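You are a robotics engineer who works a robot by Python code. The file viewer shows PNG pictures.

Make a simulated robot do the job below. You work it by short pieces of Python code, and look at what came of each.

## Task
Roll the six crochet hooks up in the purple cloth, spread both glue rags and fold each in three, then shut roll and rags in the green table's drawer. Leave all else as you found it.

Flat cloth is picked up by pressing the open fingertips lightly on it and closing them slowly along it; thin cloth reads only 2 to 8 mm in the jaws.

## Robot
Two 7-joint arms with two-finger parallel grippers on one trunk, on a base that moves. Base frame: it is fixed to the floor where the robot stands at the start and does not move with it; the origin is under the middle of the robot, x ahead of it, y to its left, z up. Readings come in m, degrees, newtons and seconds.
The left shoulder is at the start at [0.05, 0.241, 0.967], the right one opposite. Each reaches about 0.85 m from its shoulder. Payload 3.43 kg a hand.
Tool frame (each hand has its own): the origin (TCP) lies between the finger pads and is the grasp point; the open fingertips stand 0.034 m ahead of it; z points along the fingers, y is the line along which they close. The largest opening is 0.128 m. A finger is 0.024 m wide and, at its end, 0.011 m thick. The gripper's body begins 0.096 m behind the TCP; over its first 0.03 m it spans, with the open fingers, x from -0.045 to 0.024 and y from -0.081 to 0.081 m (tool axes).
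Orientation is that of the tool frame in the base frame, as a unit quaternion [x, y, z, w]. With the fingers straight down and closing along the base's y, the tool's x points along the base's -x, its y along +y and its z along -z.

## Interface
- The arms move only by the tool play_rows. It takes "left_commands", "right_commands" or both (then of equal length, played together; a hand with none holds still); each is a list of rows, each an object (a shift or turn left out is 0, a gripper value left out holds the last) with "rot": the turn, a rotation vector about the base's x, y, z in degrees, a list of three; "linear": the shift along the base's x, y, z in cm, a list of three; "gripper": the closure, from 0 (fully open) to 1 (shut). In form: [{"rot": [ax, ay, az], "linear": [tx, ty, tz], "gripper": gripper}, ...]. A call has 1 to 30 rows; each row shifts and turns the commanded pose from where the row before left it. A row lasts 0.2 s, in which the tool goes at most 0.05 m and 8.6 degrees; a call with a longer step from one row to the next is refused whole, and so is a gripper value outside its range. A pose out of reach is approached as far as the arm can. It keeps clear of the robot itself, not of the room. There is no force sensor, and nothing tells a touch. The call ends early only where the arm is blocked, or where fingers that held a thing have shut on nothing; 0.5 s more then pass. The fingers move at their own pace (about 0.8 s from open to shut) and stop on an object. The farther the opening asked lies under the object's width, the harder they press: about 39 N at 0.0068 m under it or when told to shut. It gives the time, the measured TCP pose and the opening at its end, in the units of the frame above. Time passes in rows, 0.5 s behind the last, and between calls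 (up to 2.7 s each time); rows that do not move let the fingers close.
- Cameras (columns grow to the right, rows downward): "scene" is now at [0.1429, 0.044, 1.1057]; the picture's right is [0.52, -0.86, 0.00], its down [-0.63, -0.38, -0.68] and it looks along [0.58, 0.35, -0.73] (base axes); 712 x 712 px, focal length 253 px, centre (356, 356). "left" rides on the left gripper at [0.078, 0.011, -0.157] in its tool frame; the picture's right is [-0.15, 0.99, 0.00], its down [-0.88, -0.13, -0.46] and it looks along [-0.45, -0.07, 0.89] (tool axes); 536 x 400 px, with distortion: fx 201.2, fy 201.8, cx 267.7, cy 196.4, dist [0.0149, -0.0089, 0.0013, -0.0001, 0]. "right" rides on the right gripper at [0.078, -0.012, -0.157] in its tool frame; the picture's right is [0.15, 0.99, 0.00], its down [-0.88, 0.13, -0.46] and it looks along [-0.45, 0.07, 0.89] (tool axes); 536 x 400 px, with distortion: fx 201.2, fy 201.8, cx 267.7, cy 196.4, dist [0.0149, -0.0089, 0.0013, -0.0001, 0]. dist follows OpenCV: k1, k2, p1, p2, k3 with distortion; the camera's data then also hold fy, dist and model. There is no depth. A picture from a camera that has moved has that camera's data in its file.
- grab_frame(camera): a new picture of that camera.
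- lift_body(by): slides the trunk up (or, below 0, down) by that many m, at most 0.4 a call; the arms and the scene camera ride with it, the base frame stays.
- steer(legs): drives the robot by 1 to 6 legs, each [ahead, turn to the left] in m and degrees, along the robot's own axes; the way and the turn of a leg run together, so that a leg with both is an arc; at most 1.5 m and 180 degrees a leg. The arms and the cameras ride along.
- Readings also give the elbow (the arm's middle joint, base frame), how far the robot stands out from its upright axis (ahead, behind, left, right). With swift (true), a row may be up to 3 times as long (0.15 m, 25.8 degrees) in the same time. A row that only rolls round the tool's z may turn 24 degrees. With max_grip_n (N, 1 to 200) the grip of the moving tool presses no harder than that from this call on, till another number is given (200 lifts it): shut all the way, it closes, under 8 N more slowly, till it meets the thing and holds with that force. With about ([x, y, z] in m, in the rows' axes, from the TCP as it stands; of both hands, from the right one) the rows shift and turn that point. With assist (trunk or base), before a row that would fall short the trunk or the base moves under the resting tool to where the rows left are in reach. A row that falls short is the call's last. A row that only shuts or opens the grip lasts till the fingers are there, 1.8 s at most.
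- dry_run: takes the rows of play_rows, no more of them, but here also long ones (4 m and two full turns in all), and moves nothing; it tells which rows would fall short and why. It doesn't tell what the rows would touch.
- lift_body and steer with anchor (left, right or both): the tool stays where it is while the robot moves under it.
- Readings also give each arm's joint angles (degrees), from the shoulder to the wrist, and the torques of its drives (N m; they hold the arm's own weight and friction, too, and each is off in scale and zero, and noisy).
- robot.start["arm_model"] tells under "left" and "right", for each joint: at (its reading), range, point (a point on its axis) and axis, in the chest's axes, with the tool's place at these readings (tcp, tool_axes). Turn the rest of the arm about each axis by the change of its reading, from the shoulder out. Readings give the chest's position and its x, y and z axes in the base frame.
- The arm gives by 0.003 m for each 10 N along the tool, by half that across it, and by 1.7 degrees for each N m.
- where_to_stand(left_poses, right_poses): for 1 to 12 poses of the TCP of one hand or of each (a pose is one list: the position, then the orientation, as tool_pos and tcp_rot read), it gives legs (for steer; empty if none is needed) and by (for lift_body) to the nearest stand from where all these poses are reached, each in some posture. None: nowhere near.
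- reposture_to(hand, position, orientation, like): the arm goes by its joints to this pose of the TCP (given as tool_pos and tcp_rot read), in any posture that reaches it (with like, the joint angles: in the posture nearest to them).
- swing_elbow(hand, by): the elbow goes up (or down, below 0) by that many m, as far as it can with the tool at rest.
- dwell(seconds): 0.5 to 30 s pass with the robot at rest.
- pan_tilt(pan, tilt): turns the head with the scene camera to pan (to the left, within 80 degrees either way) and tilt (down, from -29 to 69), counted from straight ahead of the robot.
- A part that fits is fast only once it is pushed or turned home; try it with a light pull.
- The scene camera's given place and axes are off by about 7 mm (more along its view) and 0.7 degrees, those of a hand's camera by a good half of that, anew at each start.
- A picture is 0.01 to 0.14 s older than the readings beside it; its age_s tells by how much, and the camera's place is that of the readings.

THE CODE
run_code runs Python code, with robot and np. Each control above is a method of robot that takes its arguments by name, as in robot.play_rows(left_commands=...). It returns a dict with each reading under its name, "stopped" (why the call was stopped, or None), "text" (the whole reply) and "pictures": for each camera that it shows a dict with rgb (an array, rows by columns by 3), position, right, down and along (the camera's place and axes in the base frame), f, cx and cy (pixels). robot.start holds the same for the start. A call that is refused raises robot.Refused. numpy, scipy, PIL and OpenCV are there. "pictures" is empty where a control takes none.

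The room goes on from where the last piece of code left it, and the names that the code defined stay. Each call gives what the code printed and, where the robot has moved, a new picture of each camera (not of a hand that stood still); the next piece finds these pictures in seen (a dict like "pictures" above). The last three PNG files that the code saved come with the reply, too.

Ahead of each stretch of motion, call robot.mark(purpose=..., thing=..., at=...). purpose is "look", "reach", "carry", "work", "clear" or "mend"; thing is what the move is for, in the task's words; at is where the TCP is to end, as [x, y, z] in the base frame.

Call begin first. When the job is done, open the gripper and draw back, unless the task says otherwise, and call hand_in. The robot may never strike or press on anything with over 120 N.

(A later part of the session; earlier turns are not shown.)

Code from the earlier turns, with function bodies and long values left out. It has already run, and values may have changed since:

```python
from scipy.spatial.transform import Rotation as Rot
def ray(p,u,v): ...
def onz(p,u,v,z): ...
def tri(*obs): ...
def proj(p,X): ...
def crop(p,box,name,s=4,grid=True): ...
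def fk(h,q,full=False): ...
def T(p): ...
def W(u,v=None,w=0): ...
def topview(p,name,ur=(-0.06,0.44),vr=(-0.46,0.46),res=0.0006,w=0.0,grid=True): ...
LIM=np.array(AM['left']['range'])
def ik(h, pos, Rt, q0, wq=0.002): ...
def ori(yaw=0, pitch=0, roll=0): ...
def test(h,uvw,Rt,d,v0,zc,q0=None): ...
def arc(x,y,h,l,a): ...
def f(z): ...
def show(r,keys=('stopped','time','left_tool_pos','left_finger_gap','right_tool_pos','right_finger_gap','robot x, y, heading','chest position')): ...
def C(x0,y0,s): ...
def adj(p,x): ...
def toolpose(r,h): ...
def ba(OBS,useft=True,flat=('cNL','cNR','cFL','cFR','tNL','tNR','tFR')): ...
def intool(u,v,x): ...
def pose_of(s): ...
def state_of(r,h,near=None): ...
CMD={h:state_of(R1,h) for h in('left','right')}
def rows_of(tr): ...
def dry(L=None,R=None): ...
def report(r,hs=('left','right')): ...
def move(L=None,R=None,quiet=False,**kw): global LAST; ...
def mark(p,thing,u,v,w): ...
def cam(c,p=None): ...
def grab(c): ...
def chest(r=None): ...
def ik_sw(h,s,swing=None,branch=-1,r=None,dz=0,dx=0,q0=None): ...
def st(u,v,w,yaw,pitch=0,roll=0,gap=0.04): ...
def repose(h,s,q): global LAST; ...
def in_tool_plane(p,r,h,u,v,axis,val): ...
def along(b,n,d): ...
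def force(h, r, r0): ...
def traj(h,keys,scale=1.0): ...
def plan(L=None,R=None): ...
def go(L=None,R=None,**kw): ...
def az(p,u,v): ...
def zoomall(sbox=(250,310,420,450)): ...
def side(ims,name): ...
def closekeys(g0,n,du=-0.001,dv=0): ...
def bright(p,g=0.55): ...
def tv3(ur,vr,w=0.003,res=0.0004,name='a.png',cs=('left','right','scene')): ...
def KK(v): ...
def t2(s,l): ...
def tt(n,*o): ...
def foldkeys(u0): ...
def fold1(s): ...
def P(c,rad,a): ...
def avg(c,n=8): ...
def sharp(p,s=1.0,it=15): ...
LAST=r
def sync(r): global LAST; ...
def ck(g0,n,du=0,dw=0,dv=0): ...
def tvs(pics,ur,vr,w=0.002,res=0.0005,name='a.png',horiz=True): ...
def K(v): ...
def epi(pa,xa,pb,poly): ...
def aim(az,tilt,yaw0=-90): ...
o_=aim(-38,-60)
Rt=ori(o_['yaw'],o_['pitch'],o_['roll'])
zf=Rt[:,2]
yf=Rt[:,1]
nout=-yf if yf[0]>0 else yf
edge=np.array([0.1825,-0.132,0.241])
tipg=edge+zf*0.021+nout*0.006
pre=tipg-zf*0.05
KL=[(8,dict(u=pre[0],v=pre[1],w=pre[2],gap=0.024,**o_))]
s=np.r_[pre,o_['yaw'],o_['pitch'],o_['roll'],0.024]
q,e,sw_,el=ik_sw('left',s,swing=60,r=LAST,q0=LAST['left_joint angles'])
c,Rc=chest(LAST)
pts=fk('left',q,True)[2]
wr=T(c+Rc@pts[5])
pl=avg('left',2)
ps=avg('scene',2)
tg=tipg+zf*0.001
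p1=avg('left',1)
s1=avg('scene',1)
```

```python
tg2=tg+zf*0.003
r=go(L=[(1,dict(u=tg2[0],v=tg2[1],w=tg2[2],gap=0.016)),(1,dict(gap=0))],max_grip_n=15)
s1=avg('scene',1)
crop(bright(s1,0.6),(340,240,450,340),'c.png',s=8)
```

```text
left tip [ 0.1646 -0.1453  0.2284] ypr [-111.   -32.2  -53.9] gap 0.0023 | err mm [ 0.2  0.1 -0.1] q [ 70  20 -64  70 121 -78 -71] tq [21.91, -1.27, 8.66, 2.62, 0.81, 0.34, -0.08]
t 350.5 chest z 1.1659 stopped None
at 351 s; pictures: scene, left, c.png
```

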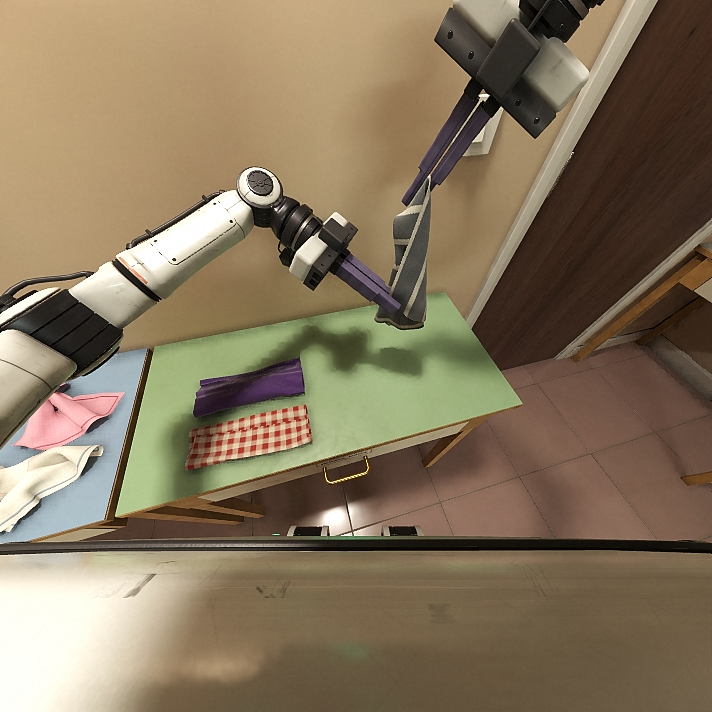

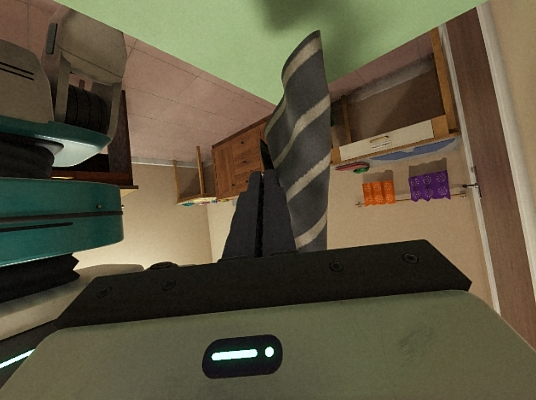

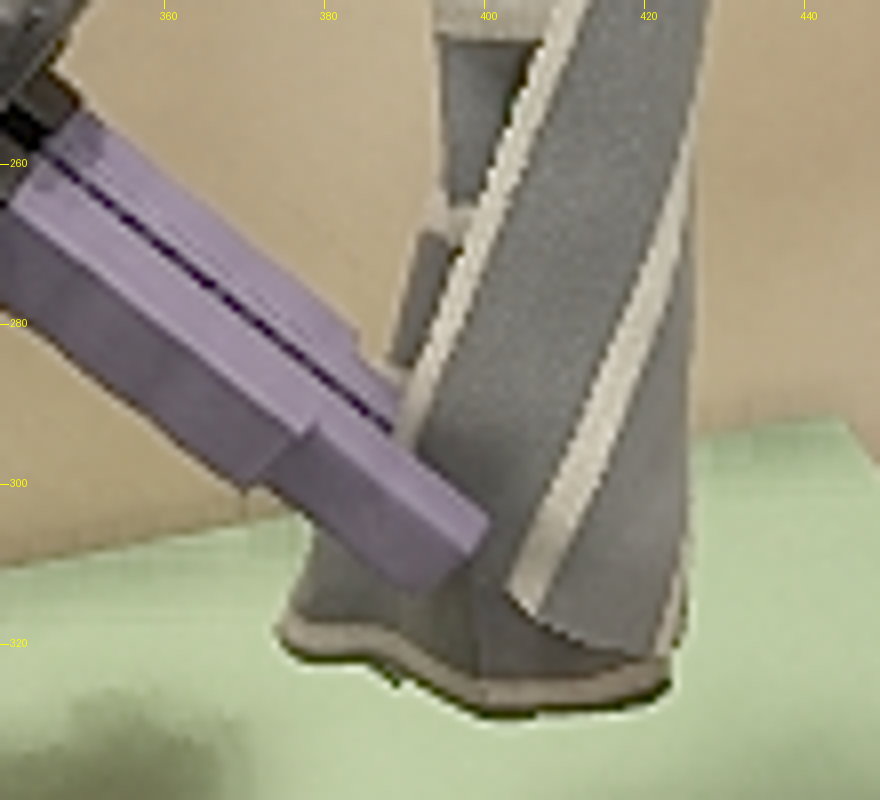

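```python
mark('work','grey striped glue rag',0.28,0.005,0.30)
KL=[(5,dict(u=0.205,v=-0.065,w=0.255,yaw=-100,pitch=-5,roll=-36)),(8,dict(u=0.28,v=0.005,w=0.30,yaw=-90,pitch=28,roll=0))]
KR=[(5,dict(u=0.235,v=-0.178,w=0.35,yaw=122,pitch=20,roll=18)),(8,dict(u=0.28,v=-0.175,w=0.30,yaw=90,pitch=28,roll=0))]
r0=LAST
r=go(L=KL,R=KR,max_grip_n=15)
pl=avg('left',1);pr=avg('right',2);ps=avg('scene',2)
crop(bright(ps,0.6),(270,190,430,350),'c.png',s=7)
crop(bright(sharp(pr,1.0,10),0.6),(220,110,370,270),'b.png',s=5)
crop(bright(pl,0.6),(160,110,310,270),'a.png',s=5)
```

```text
left tip [0.2805 0.0046 0.3009] ypr [-90.2  28.1  -0.3] gap 0.0026 | err mm [ 0.5 -0.4  0.9] q [107  24 -88  99  79 -95  -2] tq [19.88, 0.42, 8.53, -2.49, -0.78, -0.74, -0.05]
right tip [ 0.2805 -0.1751  0.2999] ypr [90.  28.2  0.2] gap 0.0021 | err mm [ 0.5 -0.1 -0.1] q [ 94  26 -73  92  73 -90 -42] tq [17.43, 2.29, 5.22, -0.54, -0.69, 0.08, 0.06]
t 354.3 chest z 1.166 stopped None
at 356 s; pictures: scene, right, left, c.png, b.png, a.png
```

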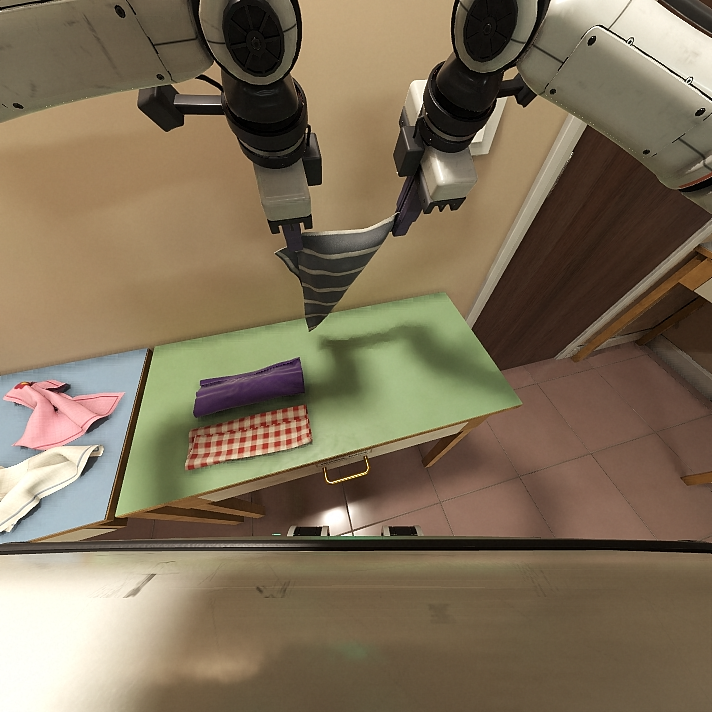

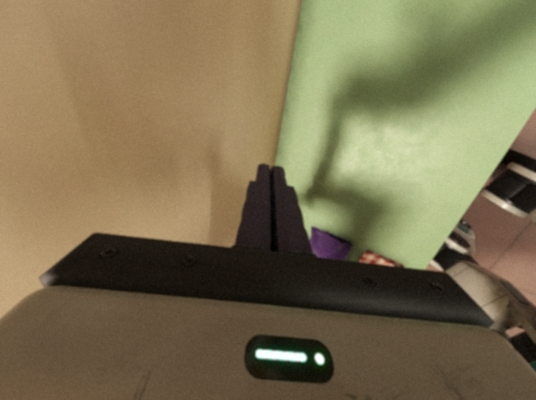

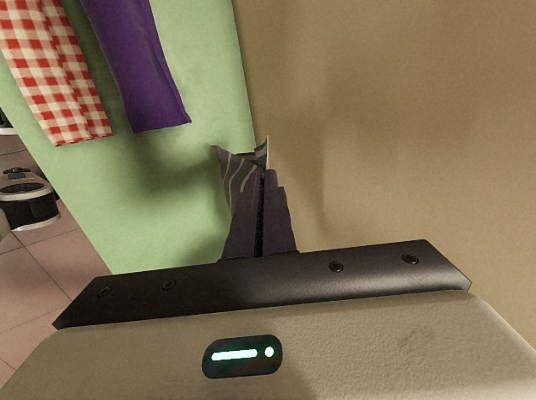

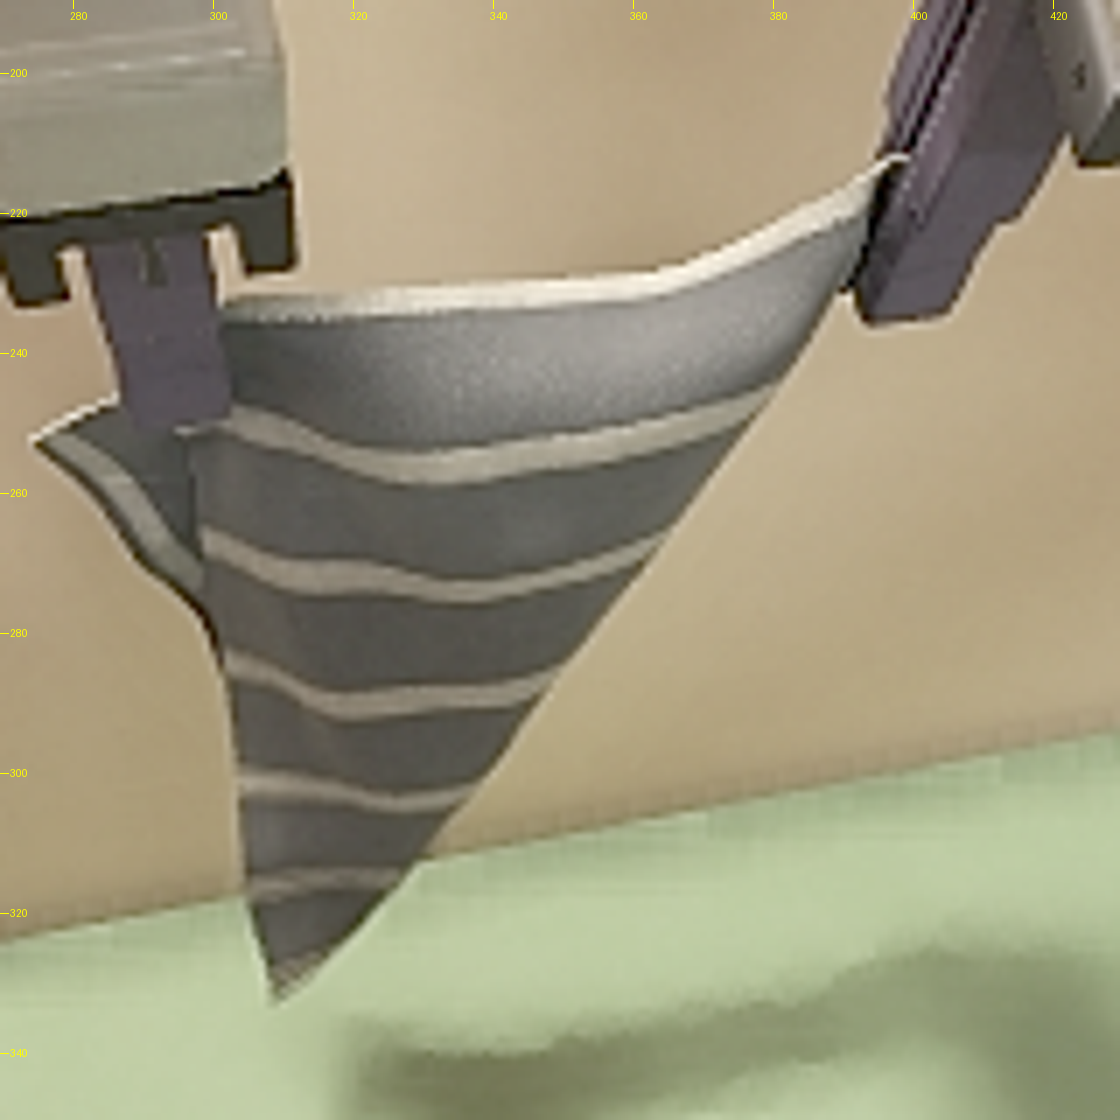

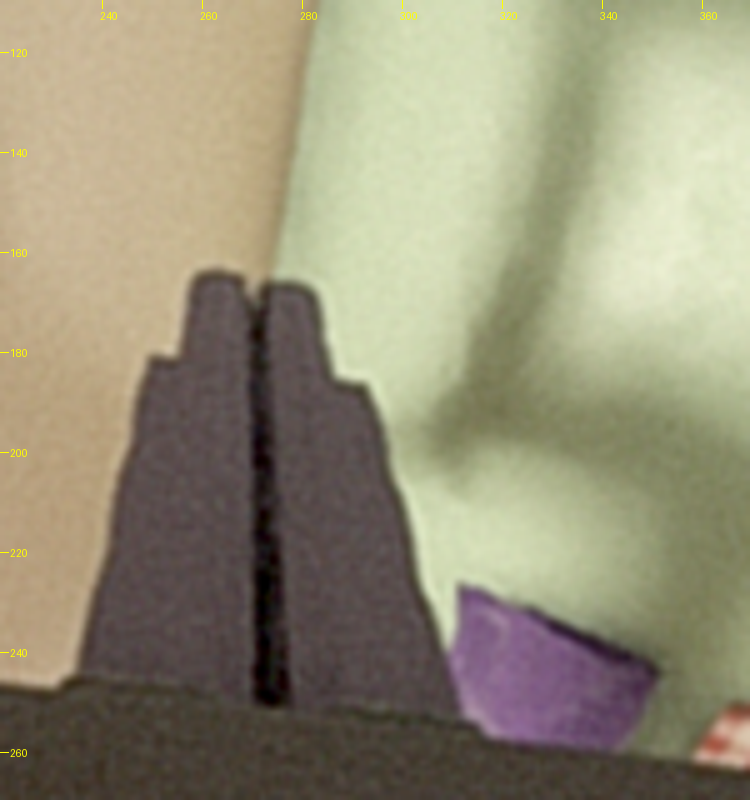

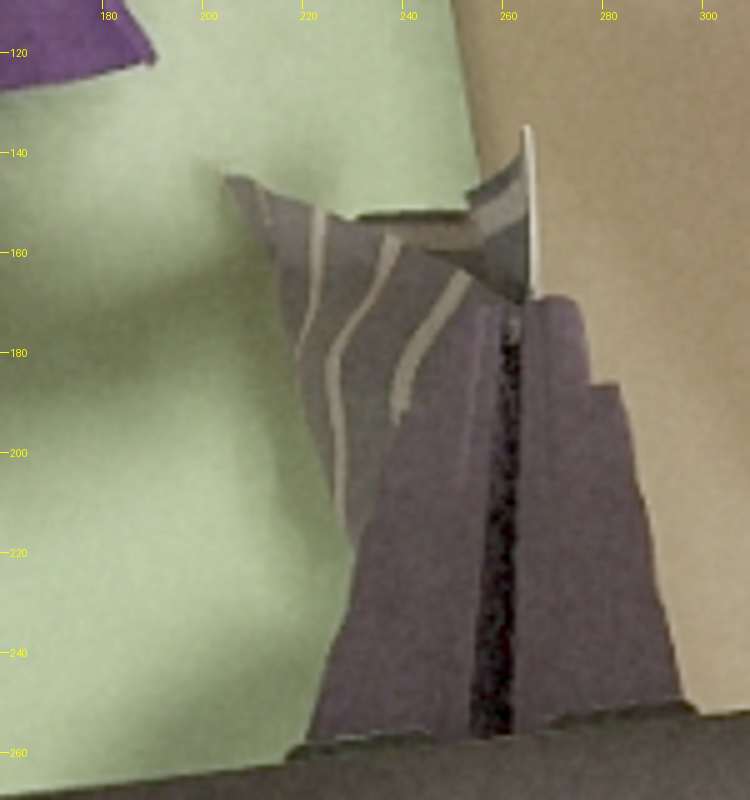

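```python
print(CMD)
ps=avg('scene',3); pl=avg('left',3); pr=avg('right',3)
from PIL import Image
Image.fromarray(ps['rgb'].astype(np.uint8)).resize((1424,1424),Image.LANCZOS).save('/tmp/s.png')
Image.fromarray(pl['rgb'].astype(np.uint8)).resize((1072,800),Image.LANCZOS).save('/tmp/l.png')
Image.fromarray(pr['rgb'].astype(np.uint8)).resize((1072,800),Image.LANCZOS).save('/tmp/r.png')
```

```text
{'left': array([  0.28 ,   0.005,   0.3  , -90.   ,  28.   ,   0.   ,  -0.   ]), 'right': array([ 0.28 , -0.175,  0.3  , 90.   , 28.   ,  0.   ,  0.   ])}
at 356 s; pictures: s.png, l.png, r.png
```

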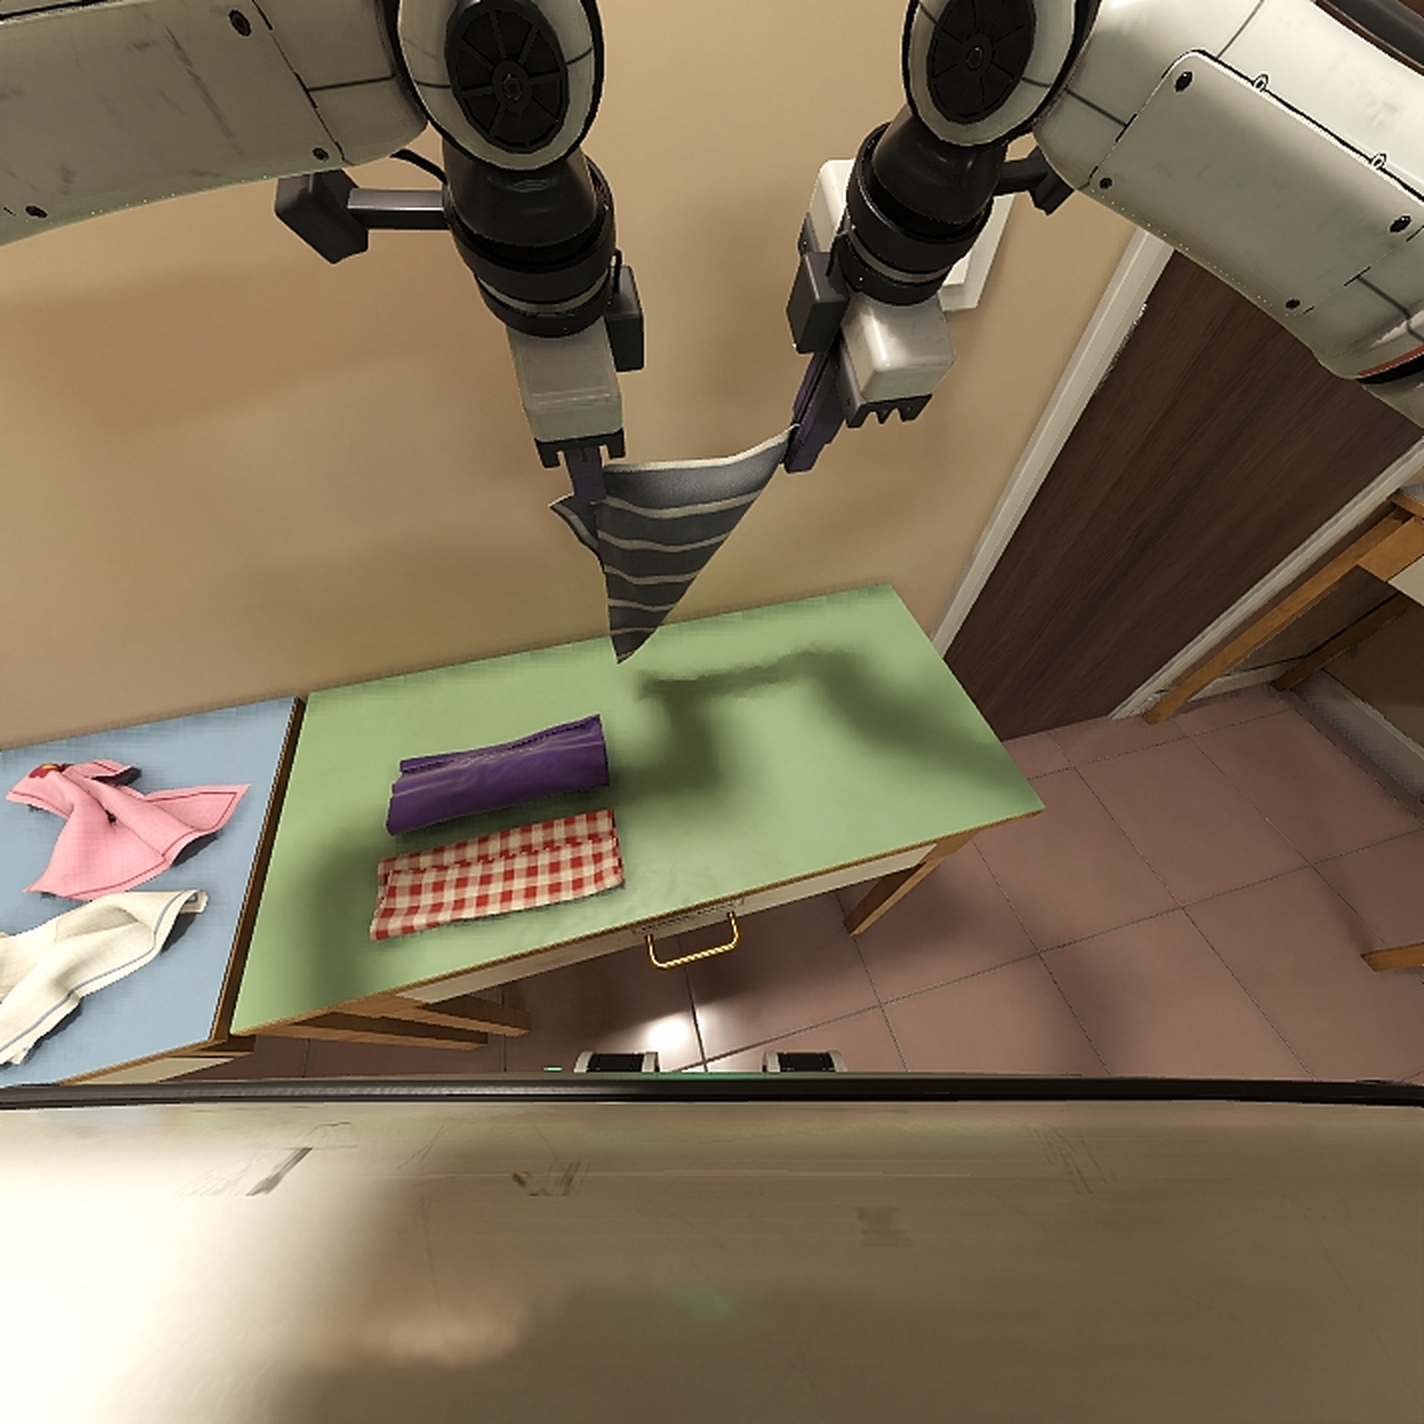

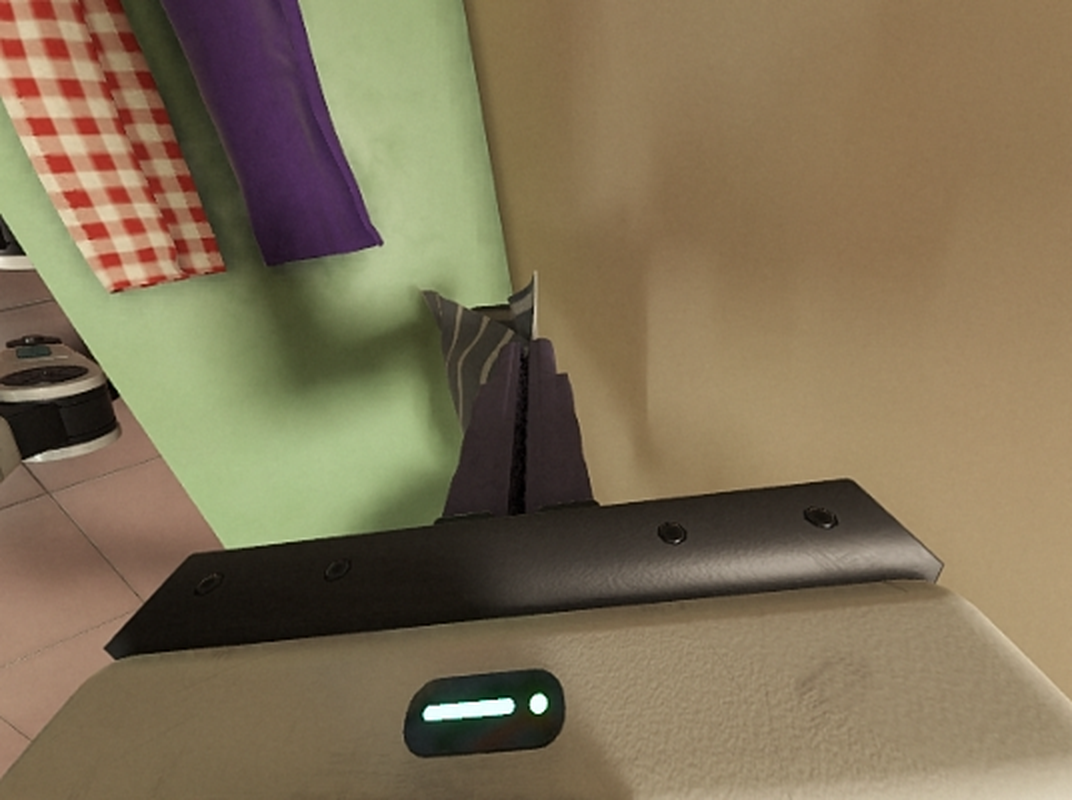

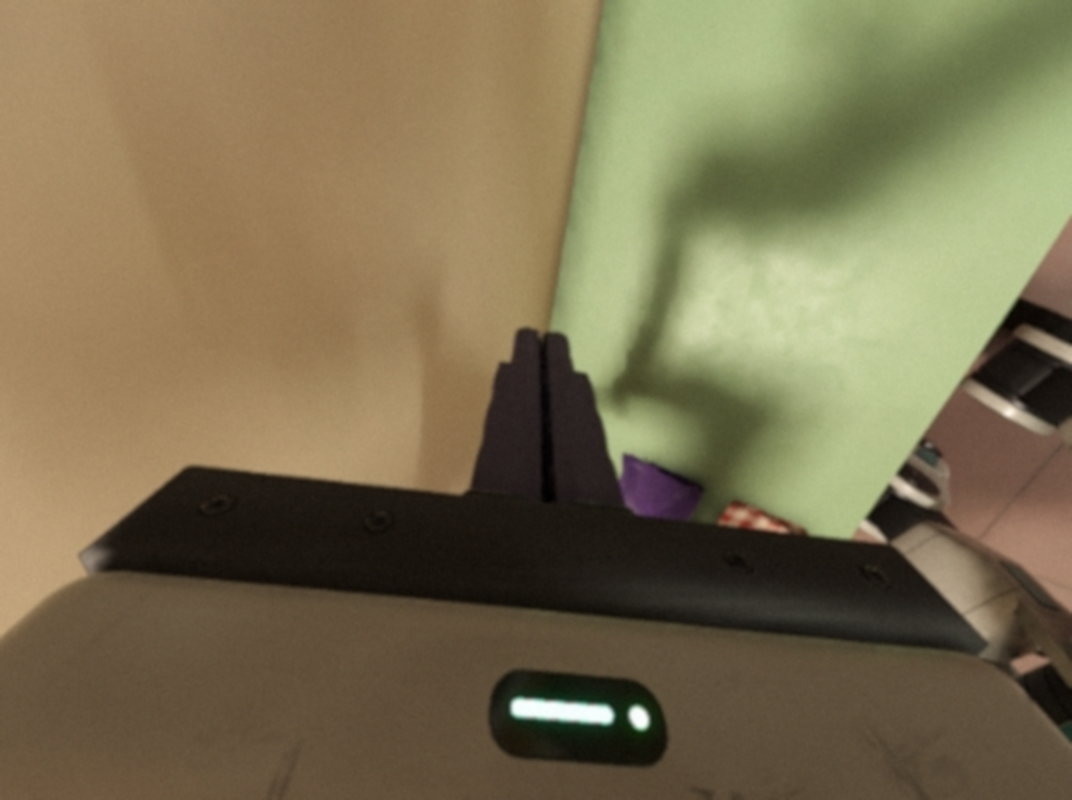

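```python
ps=avg('scene',10); pl=avg('left',10)
crop(bright(sharp(ps,0.7,8),0.6),(260,190,420,345),'a.png',s=7)
crop(bright(sharp(pl,0.8,8),0.6),(195,120,315,240),'b.png',s=8)
for h in ['left','right']:
    s=CMD[h];print(h,proj(ps,W(s[0],s[1],s[2])[None]))
print(tt('corner',(ps,276,252),(pl,267.5,135.5)))
print(tt('bottom',(ps,309.5,331),(pl,211.5,145)))
print(LAST['text'])
```

```text
left [[295.40360248 245.79906412]]
right [[396.45806914 231.35771833]]
corner [0.3028 0.0414 0.2794] [0.0017, 0.0017]
[0.30278117 0.04143515 0.27943945]
bottom [0.2818 0.0117 0.0833] [0.0006, 0.0006]
[0.28179218 0.01166688 0.08334052]
time: 354.3
left_tool_pos: [0.7159, 0.3847, 1.0809]
left_tcp_rot: [0.524, 0.816, 0.203, 0.133]
left_finger_gap: 0.0026
left_joint angles: [107.2, 24.5, -88.5, 99.1, 78.6, -95.4, -2.3]
left_joint torques: [19.88, 0.42, 8.53, -2.49, -0.78, -0.74, -0.05]
left_elbow: [0.476, 0.603, 1.252]
right_tool_pos: [0.7909, 0.2211, 1.0799]
right_tcp_rot: [0.816, -0.524, 0.13, -0.206]
right_finger_gap: 0.0021
right_joint angles: [94.1, 26.3, -73.3, 91.7, 72.8, -89.8, -41.8]
right_joint torques: [17.43, 2.29, 5.22, -0.54, -0.69, 0.08, 0.06]
right_elbow: [0.603, -0.098, 1.192]
left joints allow a turn about the tool's z of: [170.0, -180.0]
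right joints allow a turn about the tool's z of: [230.0, -130.0]
trunk travel left (down, up): [-0.337, 0.064]
robot x, y, heading: [0.2123, 0.1978, 9.8]
stands out: [0.6, 0.28, 0.41, 0.43]
chest position: [0.2122, 0.2016, 1.166]
chest axes: [[0.9858, 0.168, 0.0], [-0.168, 0.9858, 0.0001], [0.0, -0.0001, 1.0]]
head pan, tilt: [0.1, 55.1]
at 356 s; pictures: a.png, b.png
```

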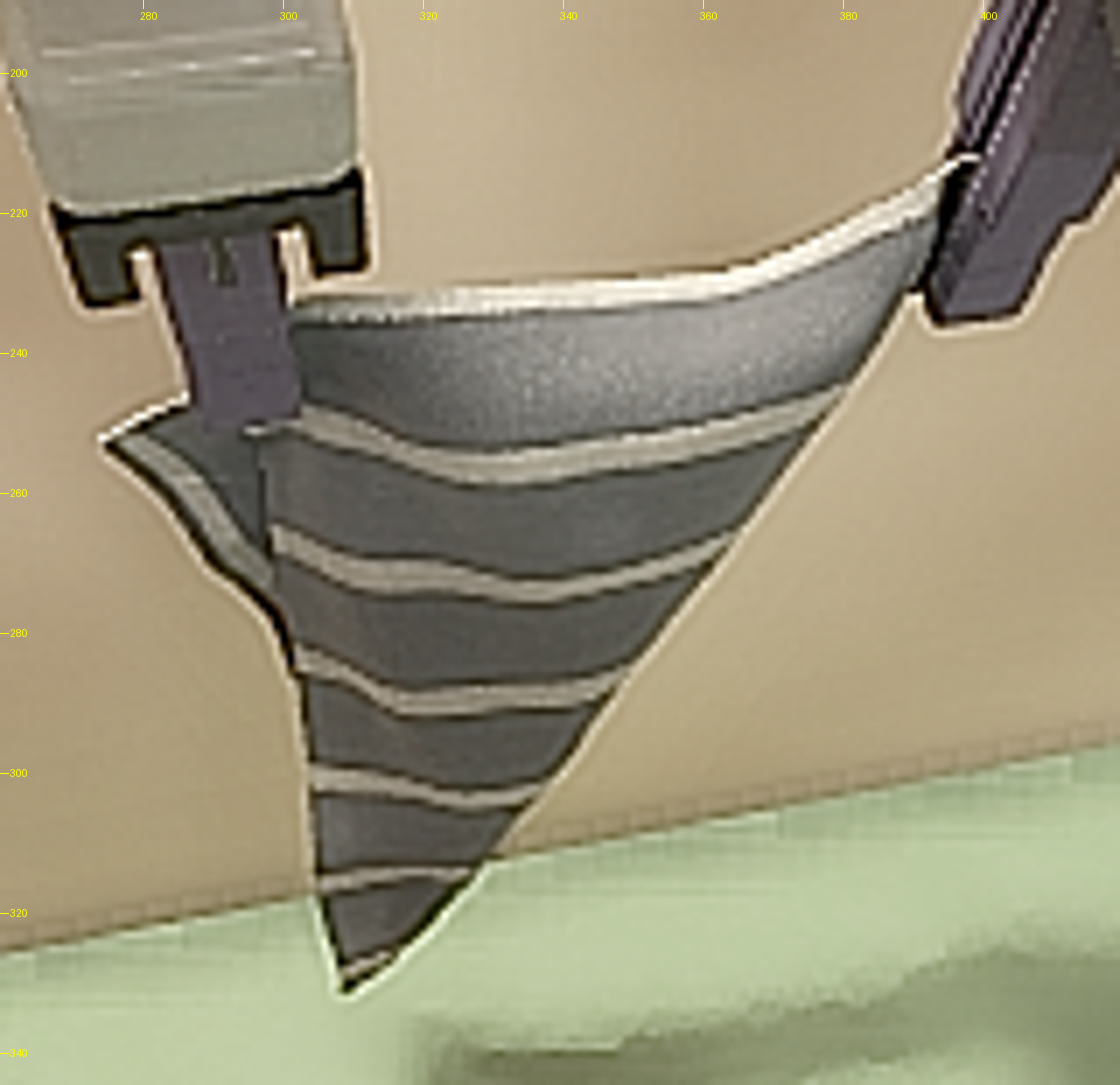

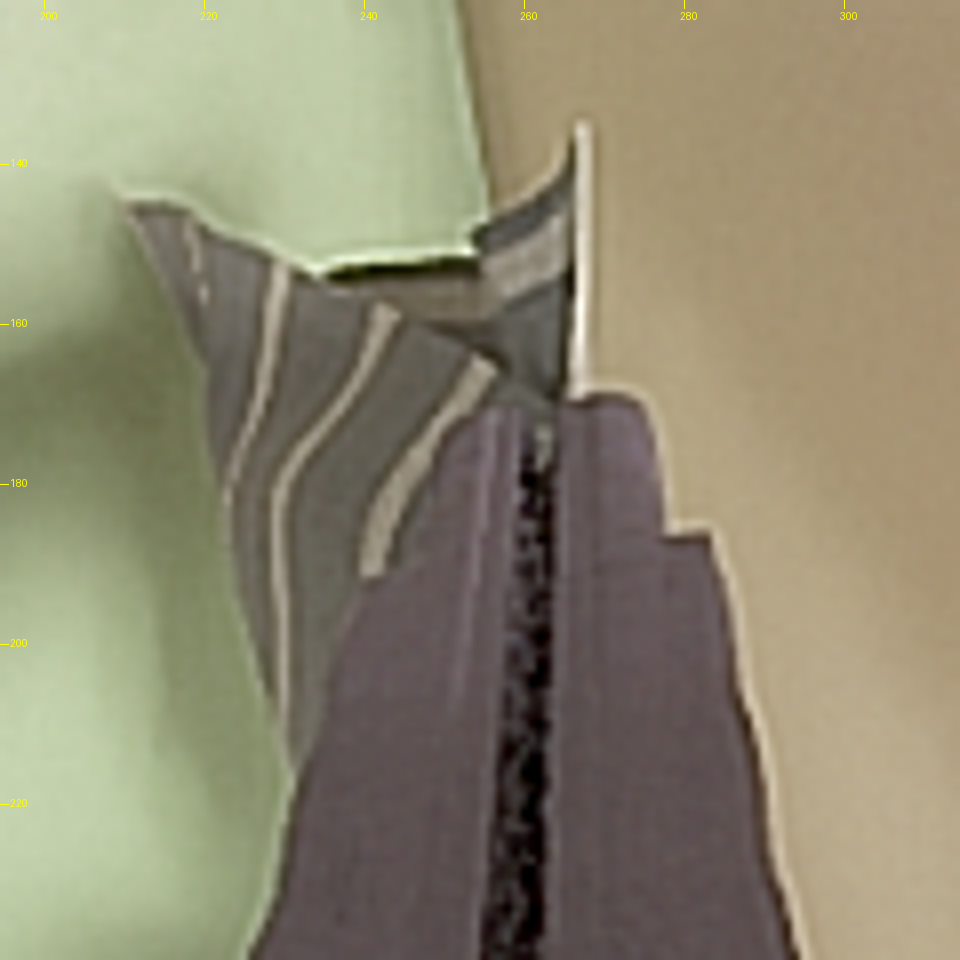

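```python
def rayT(p,u,v):
    o=T(np.array(p['position'],float)); x=T(onz(p,u,v,0.5)); d=x-o; return o,d/np.linalg.norm(d)
o1,a1=rayT(ps,274,252);_,b1=rayT(ps,287,246.5)
o2,a2=rayT(pl,267.7,135);_,b2=rayT(pl,267,168)
n1=np.cross(a1,b1);n2=np.cross(a2,b2);d=np.cross(n1,n2);d/=np.linalg.norm(d)
P0=np.linalg.solve(np.array([n1,n2,[0,1,0]]),np.array([n1@o1,n2@o2,0.04]))
for v in [0.045,0.03,0.017,0.005,-0.007]:
    P=P0+d*(v-P0[1])/d[1];q=P-CMD['left'][:3];z=np.array([np.sin(np.radians(28)),0,-np.cos(np.radians(28))]);y=np.array([np.cos(np.radians(28)),0,np.sin(np.radians(28))])
    print(P.round(4),'beyond tip',round(q@z,4),'off plane',round(q@y,4))
print(proj(pl,W(*CMD['left'][:3])[None]),proj(pl,W(*(CMD['left'][:3]+[0,0.012,0]))[None]))
```

```text
[0.302  0.045  0.2807] beyond tip 0.0273 off plane 0.0104
[0.2943 0.03   0.2894] beyond tip 0.0161 off plane 0.0076
[0.2876 0.017  0.2969] beyond tip 0.0063 off plane 0.0053
[0.2814 0.005  0.3039] beyond tip -0.0027 off plane 0.0031
[ 0.2752 -0.007   0.3108] beyond tip -0.0118 off plane 0.0009
[[263.77631766 179.77109681]] [[261.9307467  168.81520321]]
at 356 s; pictures: none, as the robot has not moved
```

```python
mark('work','grey striped glue rag: spread it between the hands',0.28,0.03,0.30)
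r=go(L=[(2,{}),(5,dict(dv=0.025))],max_grip_n=2.5)
ps=avg('scene',6); pl=avg('left',6)
crop(bright(sharp(ps,0.7,8),0.6),(240,190,420,345),'a.png',s=6)
crop(bright(sharp(pl,0.8,8),0.6),(195,120,315,240),'b.png',s=6)
```

```text
left tip [0.2801 0.0304 0.3003] ypr [-89.8  28.1   0. ] gap 0.0021 | err mm [0.1 0.4 0.3] q [107  29 -88 103  79 -96  -3] tq [18.14, -0.12, 8.54, -2.93, -0.68, -0.43, -0.11]
t 357.3 chest z 1.166 stopped None
at 361 s; pictures: scene, left, a.png, b.png
```

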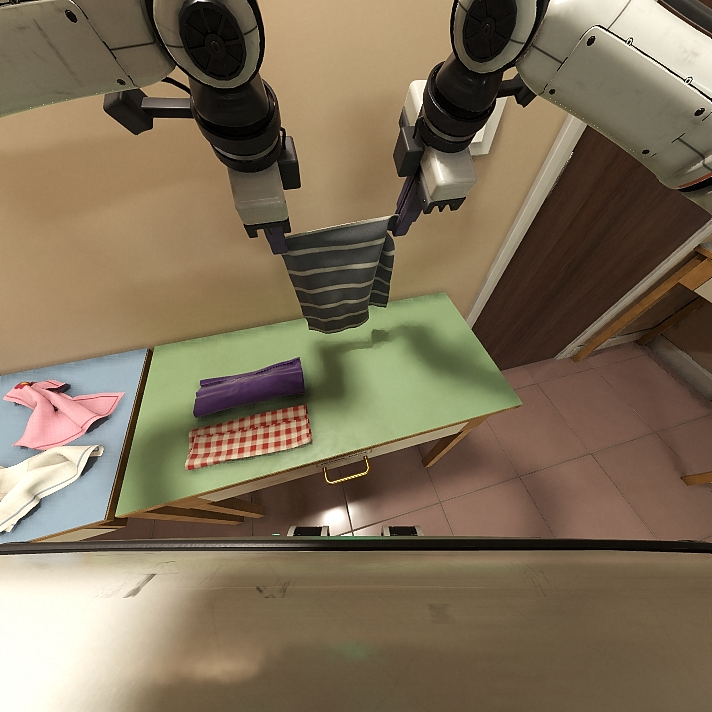

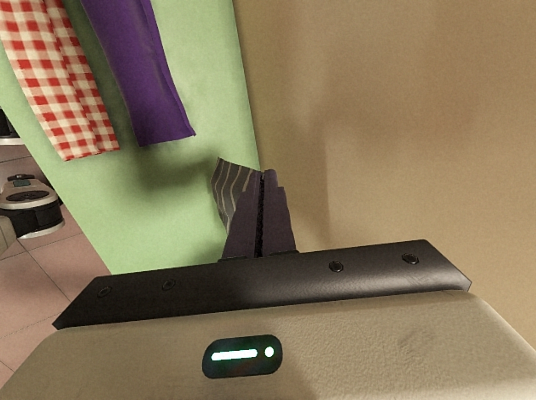

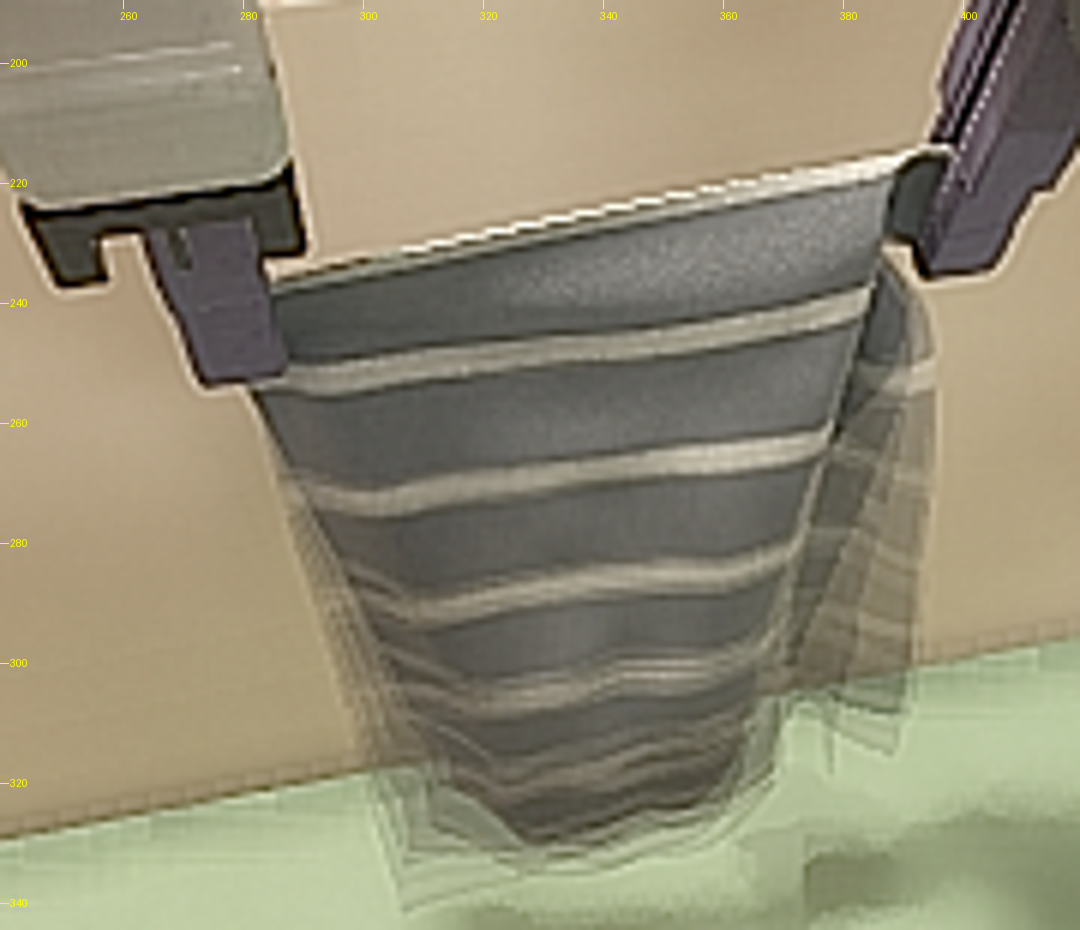

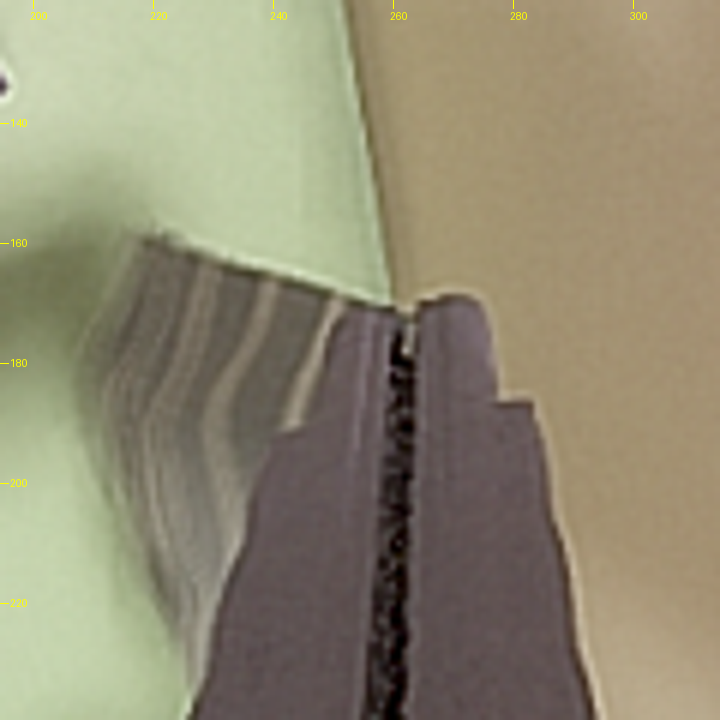

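```python
print(CMD)
ps=avg('scene',8); pr=avg('right',6)
crop(bright(sharp(ps,0.7,8),0.6),(240,190,420,350),'a.png',s=6)
crop(bright(sharp(pr,1.2,12),0.6),(200,110,340,250),'b.png',s=6)
```

```text
{'left': array([  0.28,   0.03,   0.3 , -90.  ,  28.  ,   0.  ,  -0.  ]), 'right': array([ 0.28 , -0.175,  0.3  , 90.   , 28.   ,  0.   ,  0.   ])}
at 363 s; pictures: a.png, b.png
```

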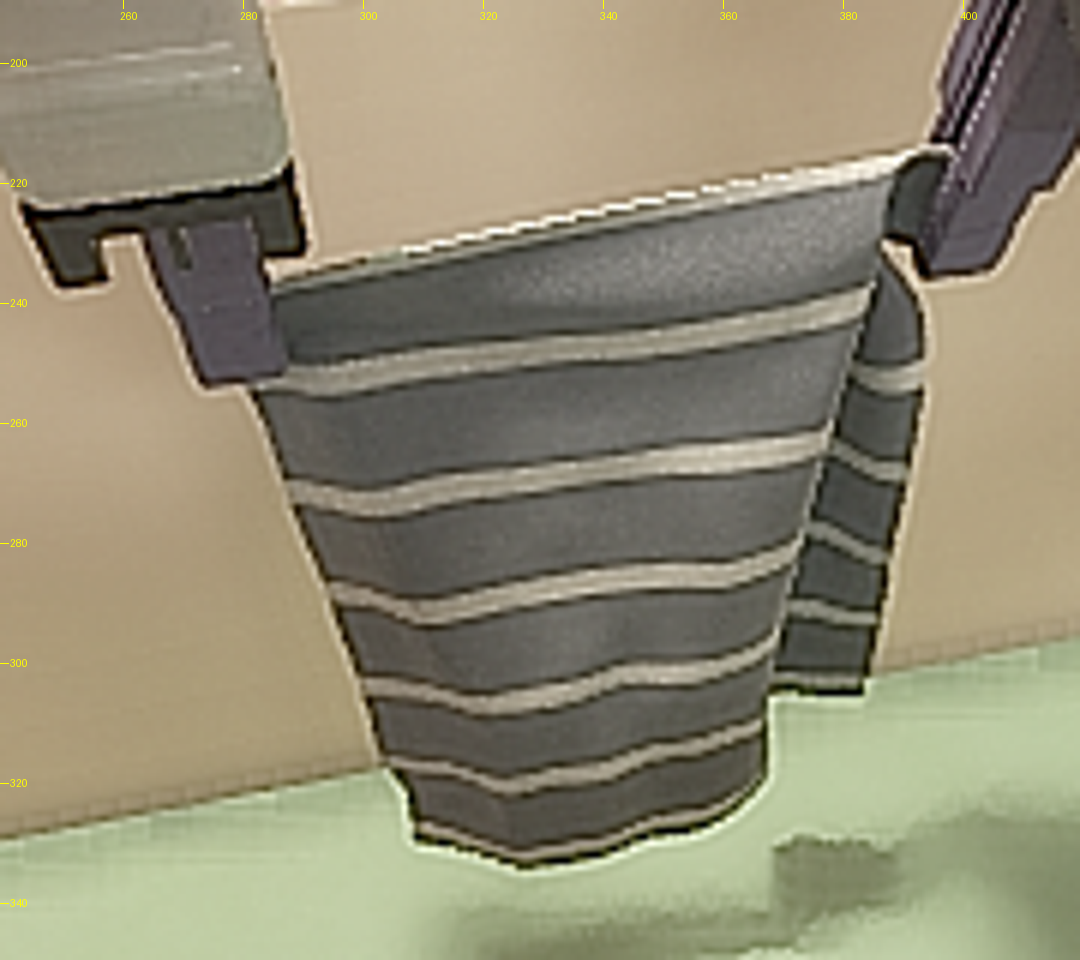

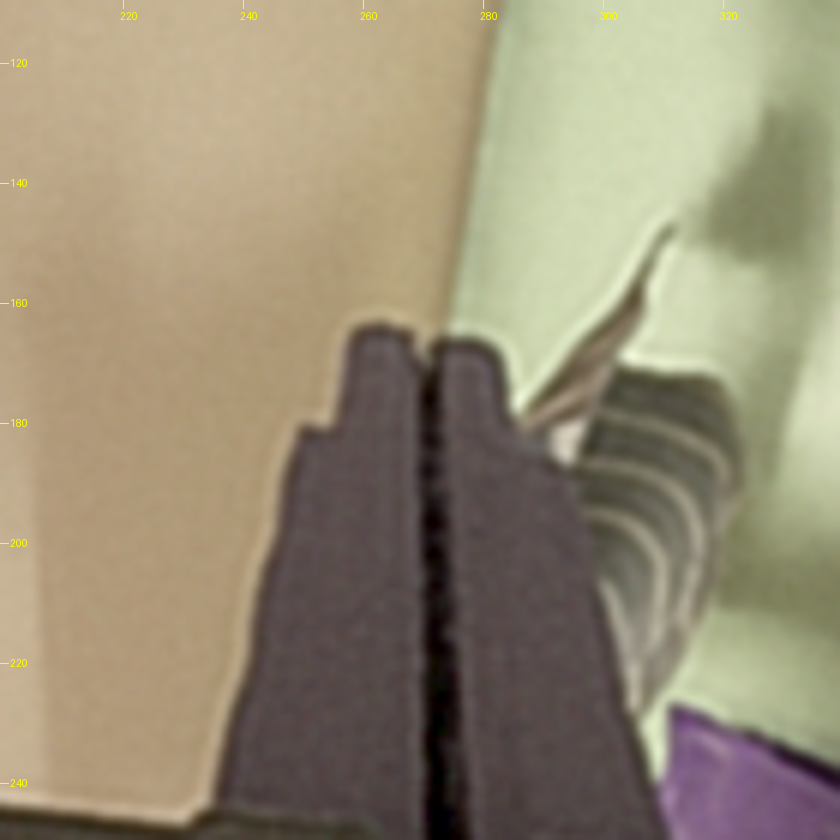

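```python
tt('bottom right corner',(ps,383.5,304.5),(pr,312,147))
mark('work','grey striped glue rag: spread it between the hands',0.31,-0.196,0.285)
r=go(L=[(6,dict(u=0.31,v=0.028,w=0.285,pitch=32))],R=[(6,dict(u=0.31,v=-0.196,w=0.285,pitch=32))],max_grip_n=5)
ps=avg('scene',8); pr=avg('right',6); pl=avg('left',6)
crop(bright(sharp(ps,0.7,8),0.6),(240,180,430,350),'a.png',s=6)
crop(bright(sharp(pr,1.2,12),0.6),(200,110,340,250),'b.png',s=5)
crop(bright(sharp(pl,0.8,8),0.6),(180,110,320,250),'c.png',s=5)
```

```text
bottom right corner [ 0.2913 -0.1735  0.114 ] [0.0002, 0.0002]
left tip [0.3102 0.0273 0.2857] ypr [-90.3  32.1  -0.1] gap 0.0021 | err mm [ 0.2 -0.7  0.7] q [105  29 -90 102  72 -92  -4] tq [18.52, 0.84, 7.93, -2.47, -0.88, -0.93, -0.04]
right tip [ 0.3101 -0.1967  0.2848] ypr [90.2 31.9  0.2] gap 0.0021 | err mm [ 0.1 -0.7 -0.2] q [ 92  28 -75  90  69 -83 -45] tq [18.17, 2.6, 5.22, -0.12, -0.85, 0.12, 0.1]
t 365.0 chest z 1.1662 stopped None
at 366 s; pictures: scene, right, left, a.png, b.png, c.png
```

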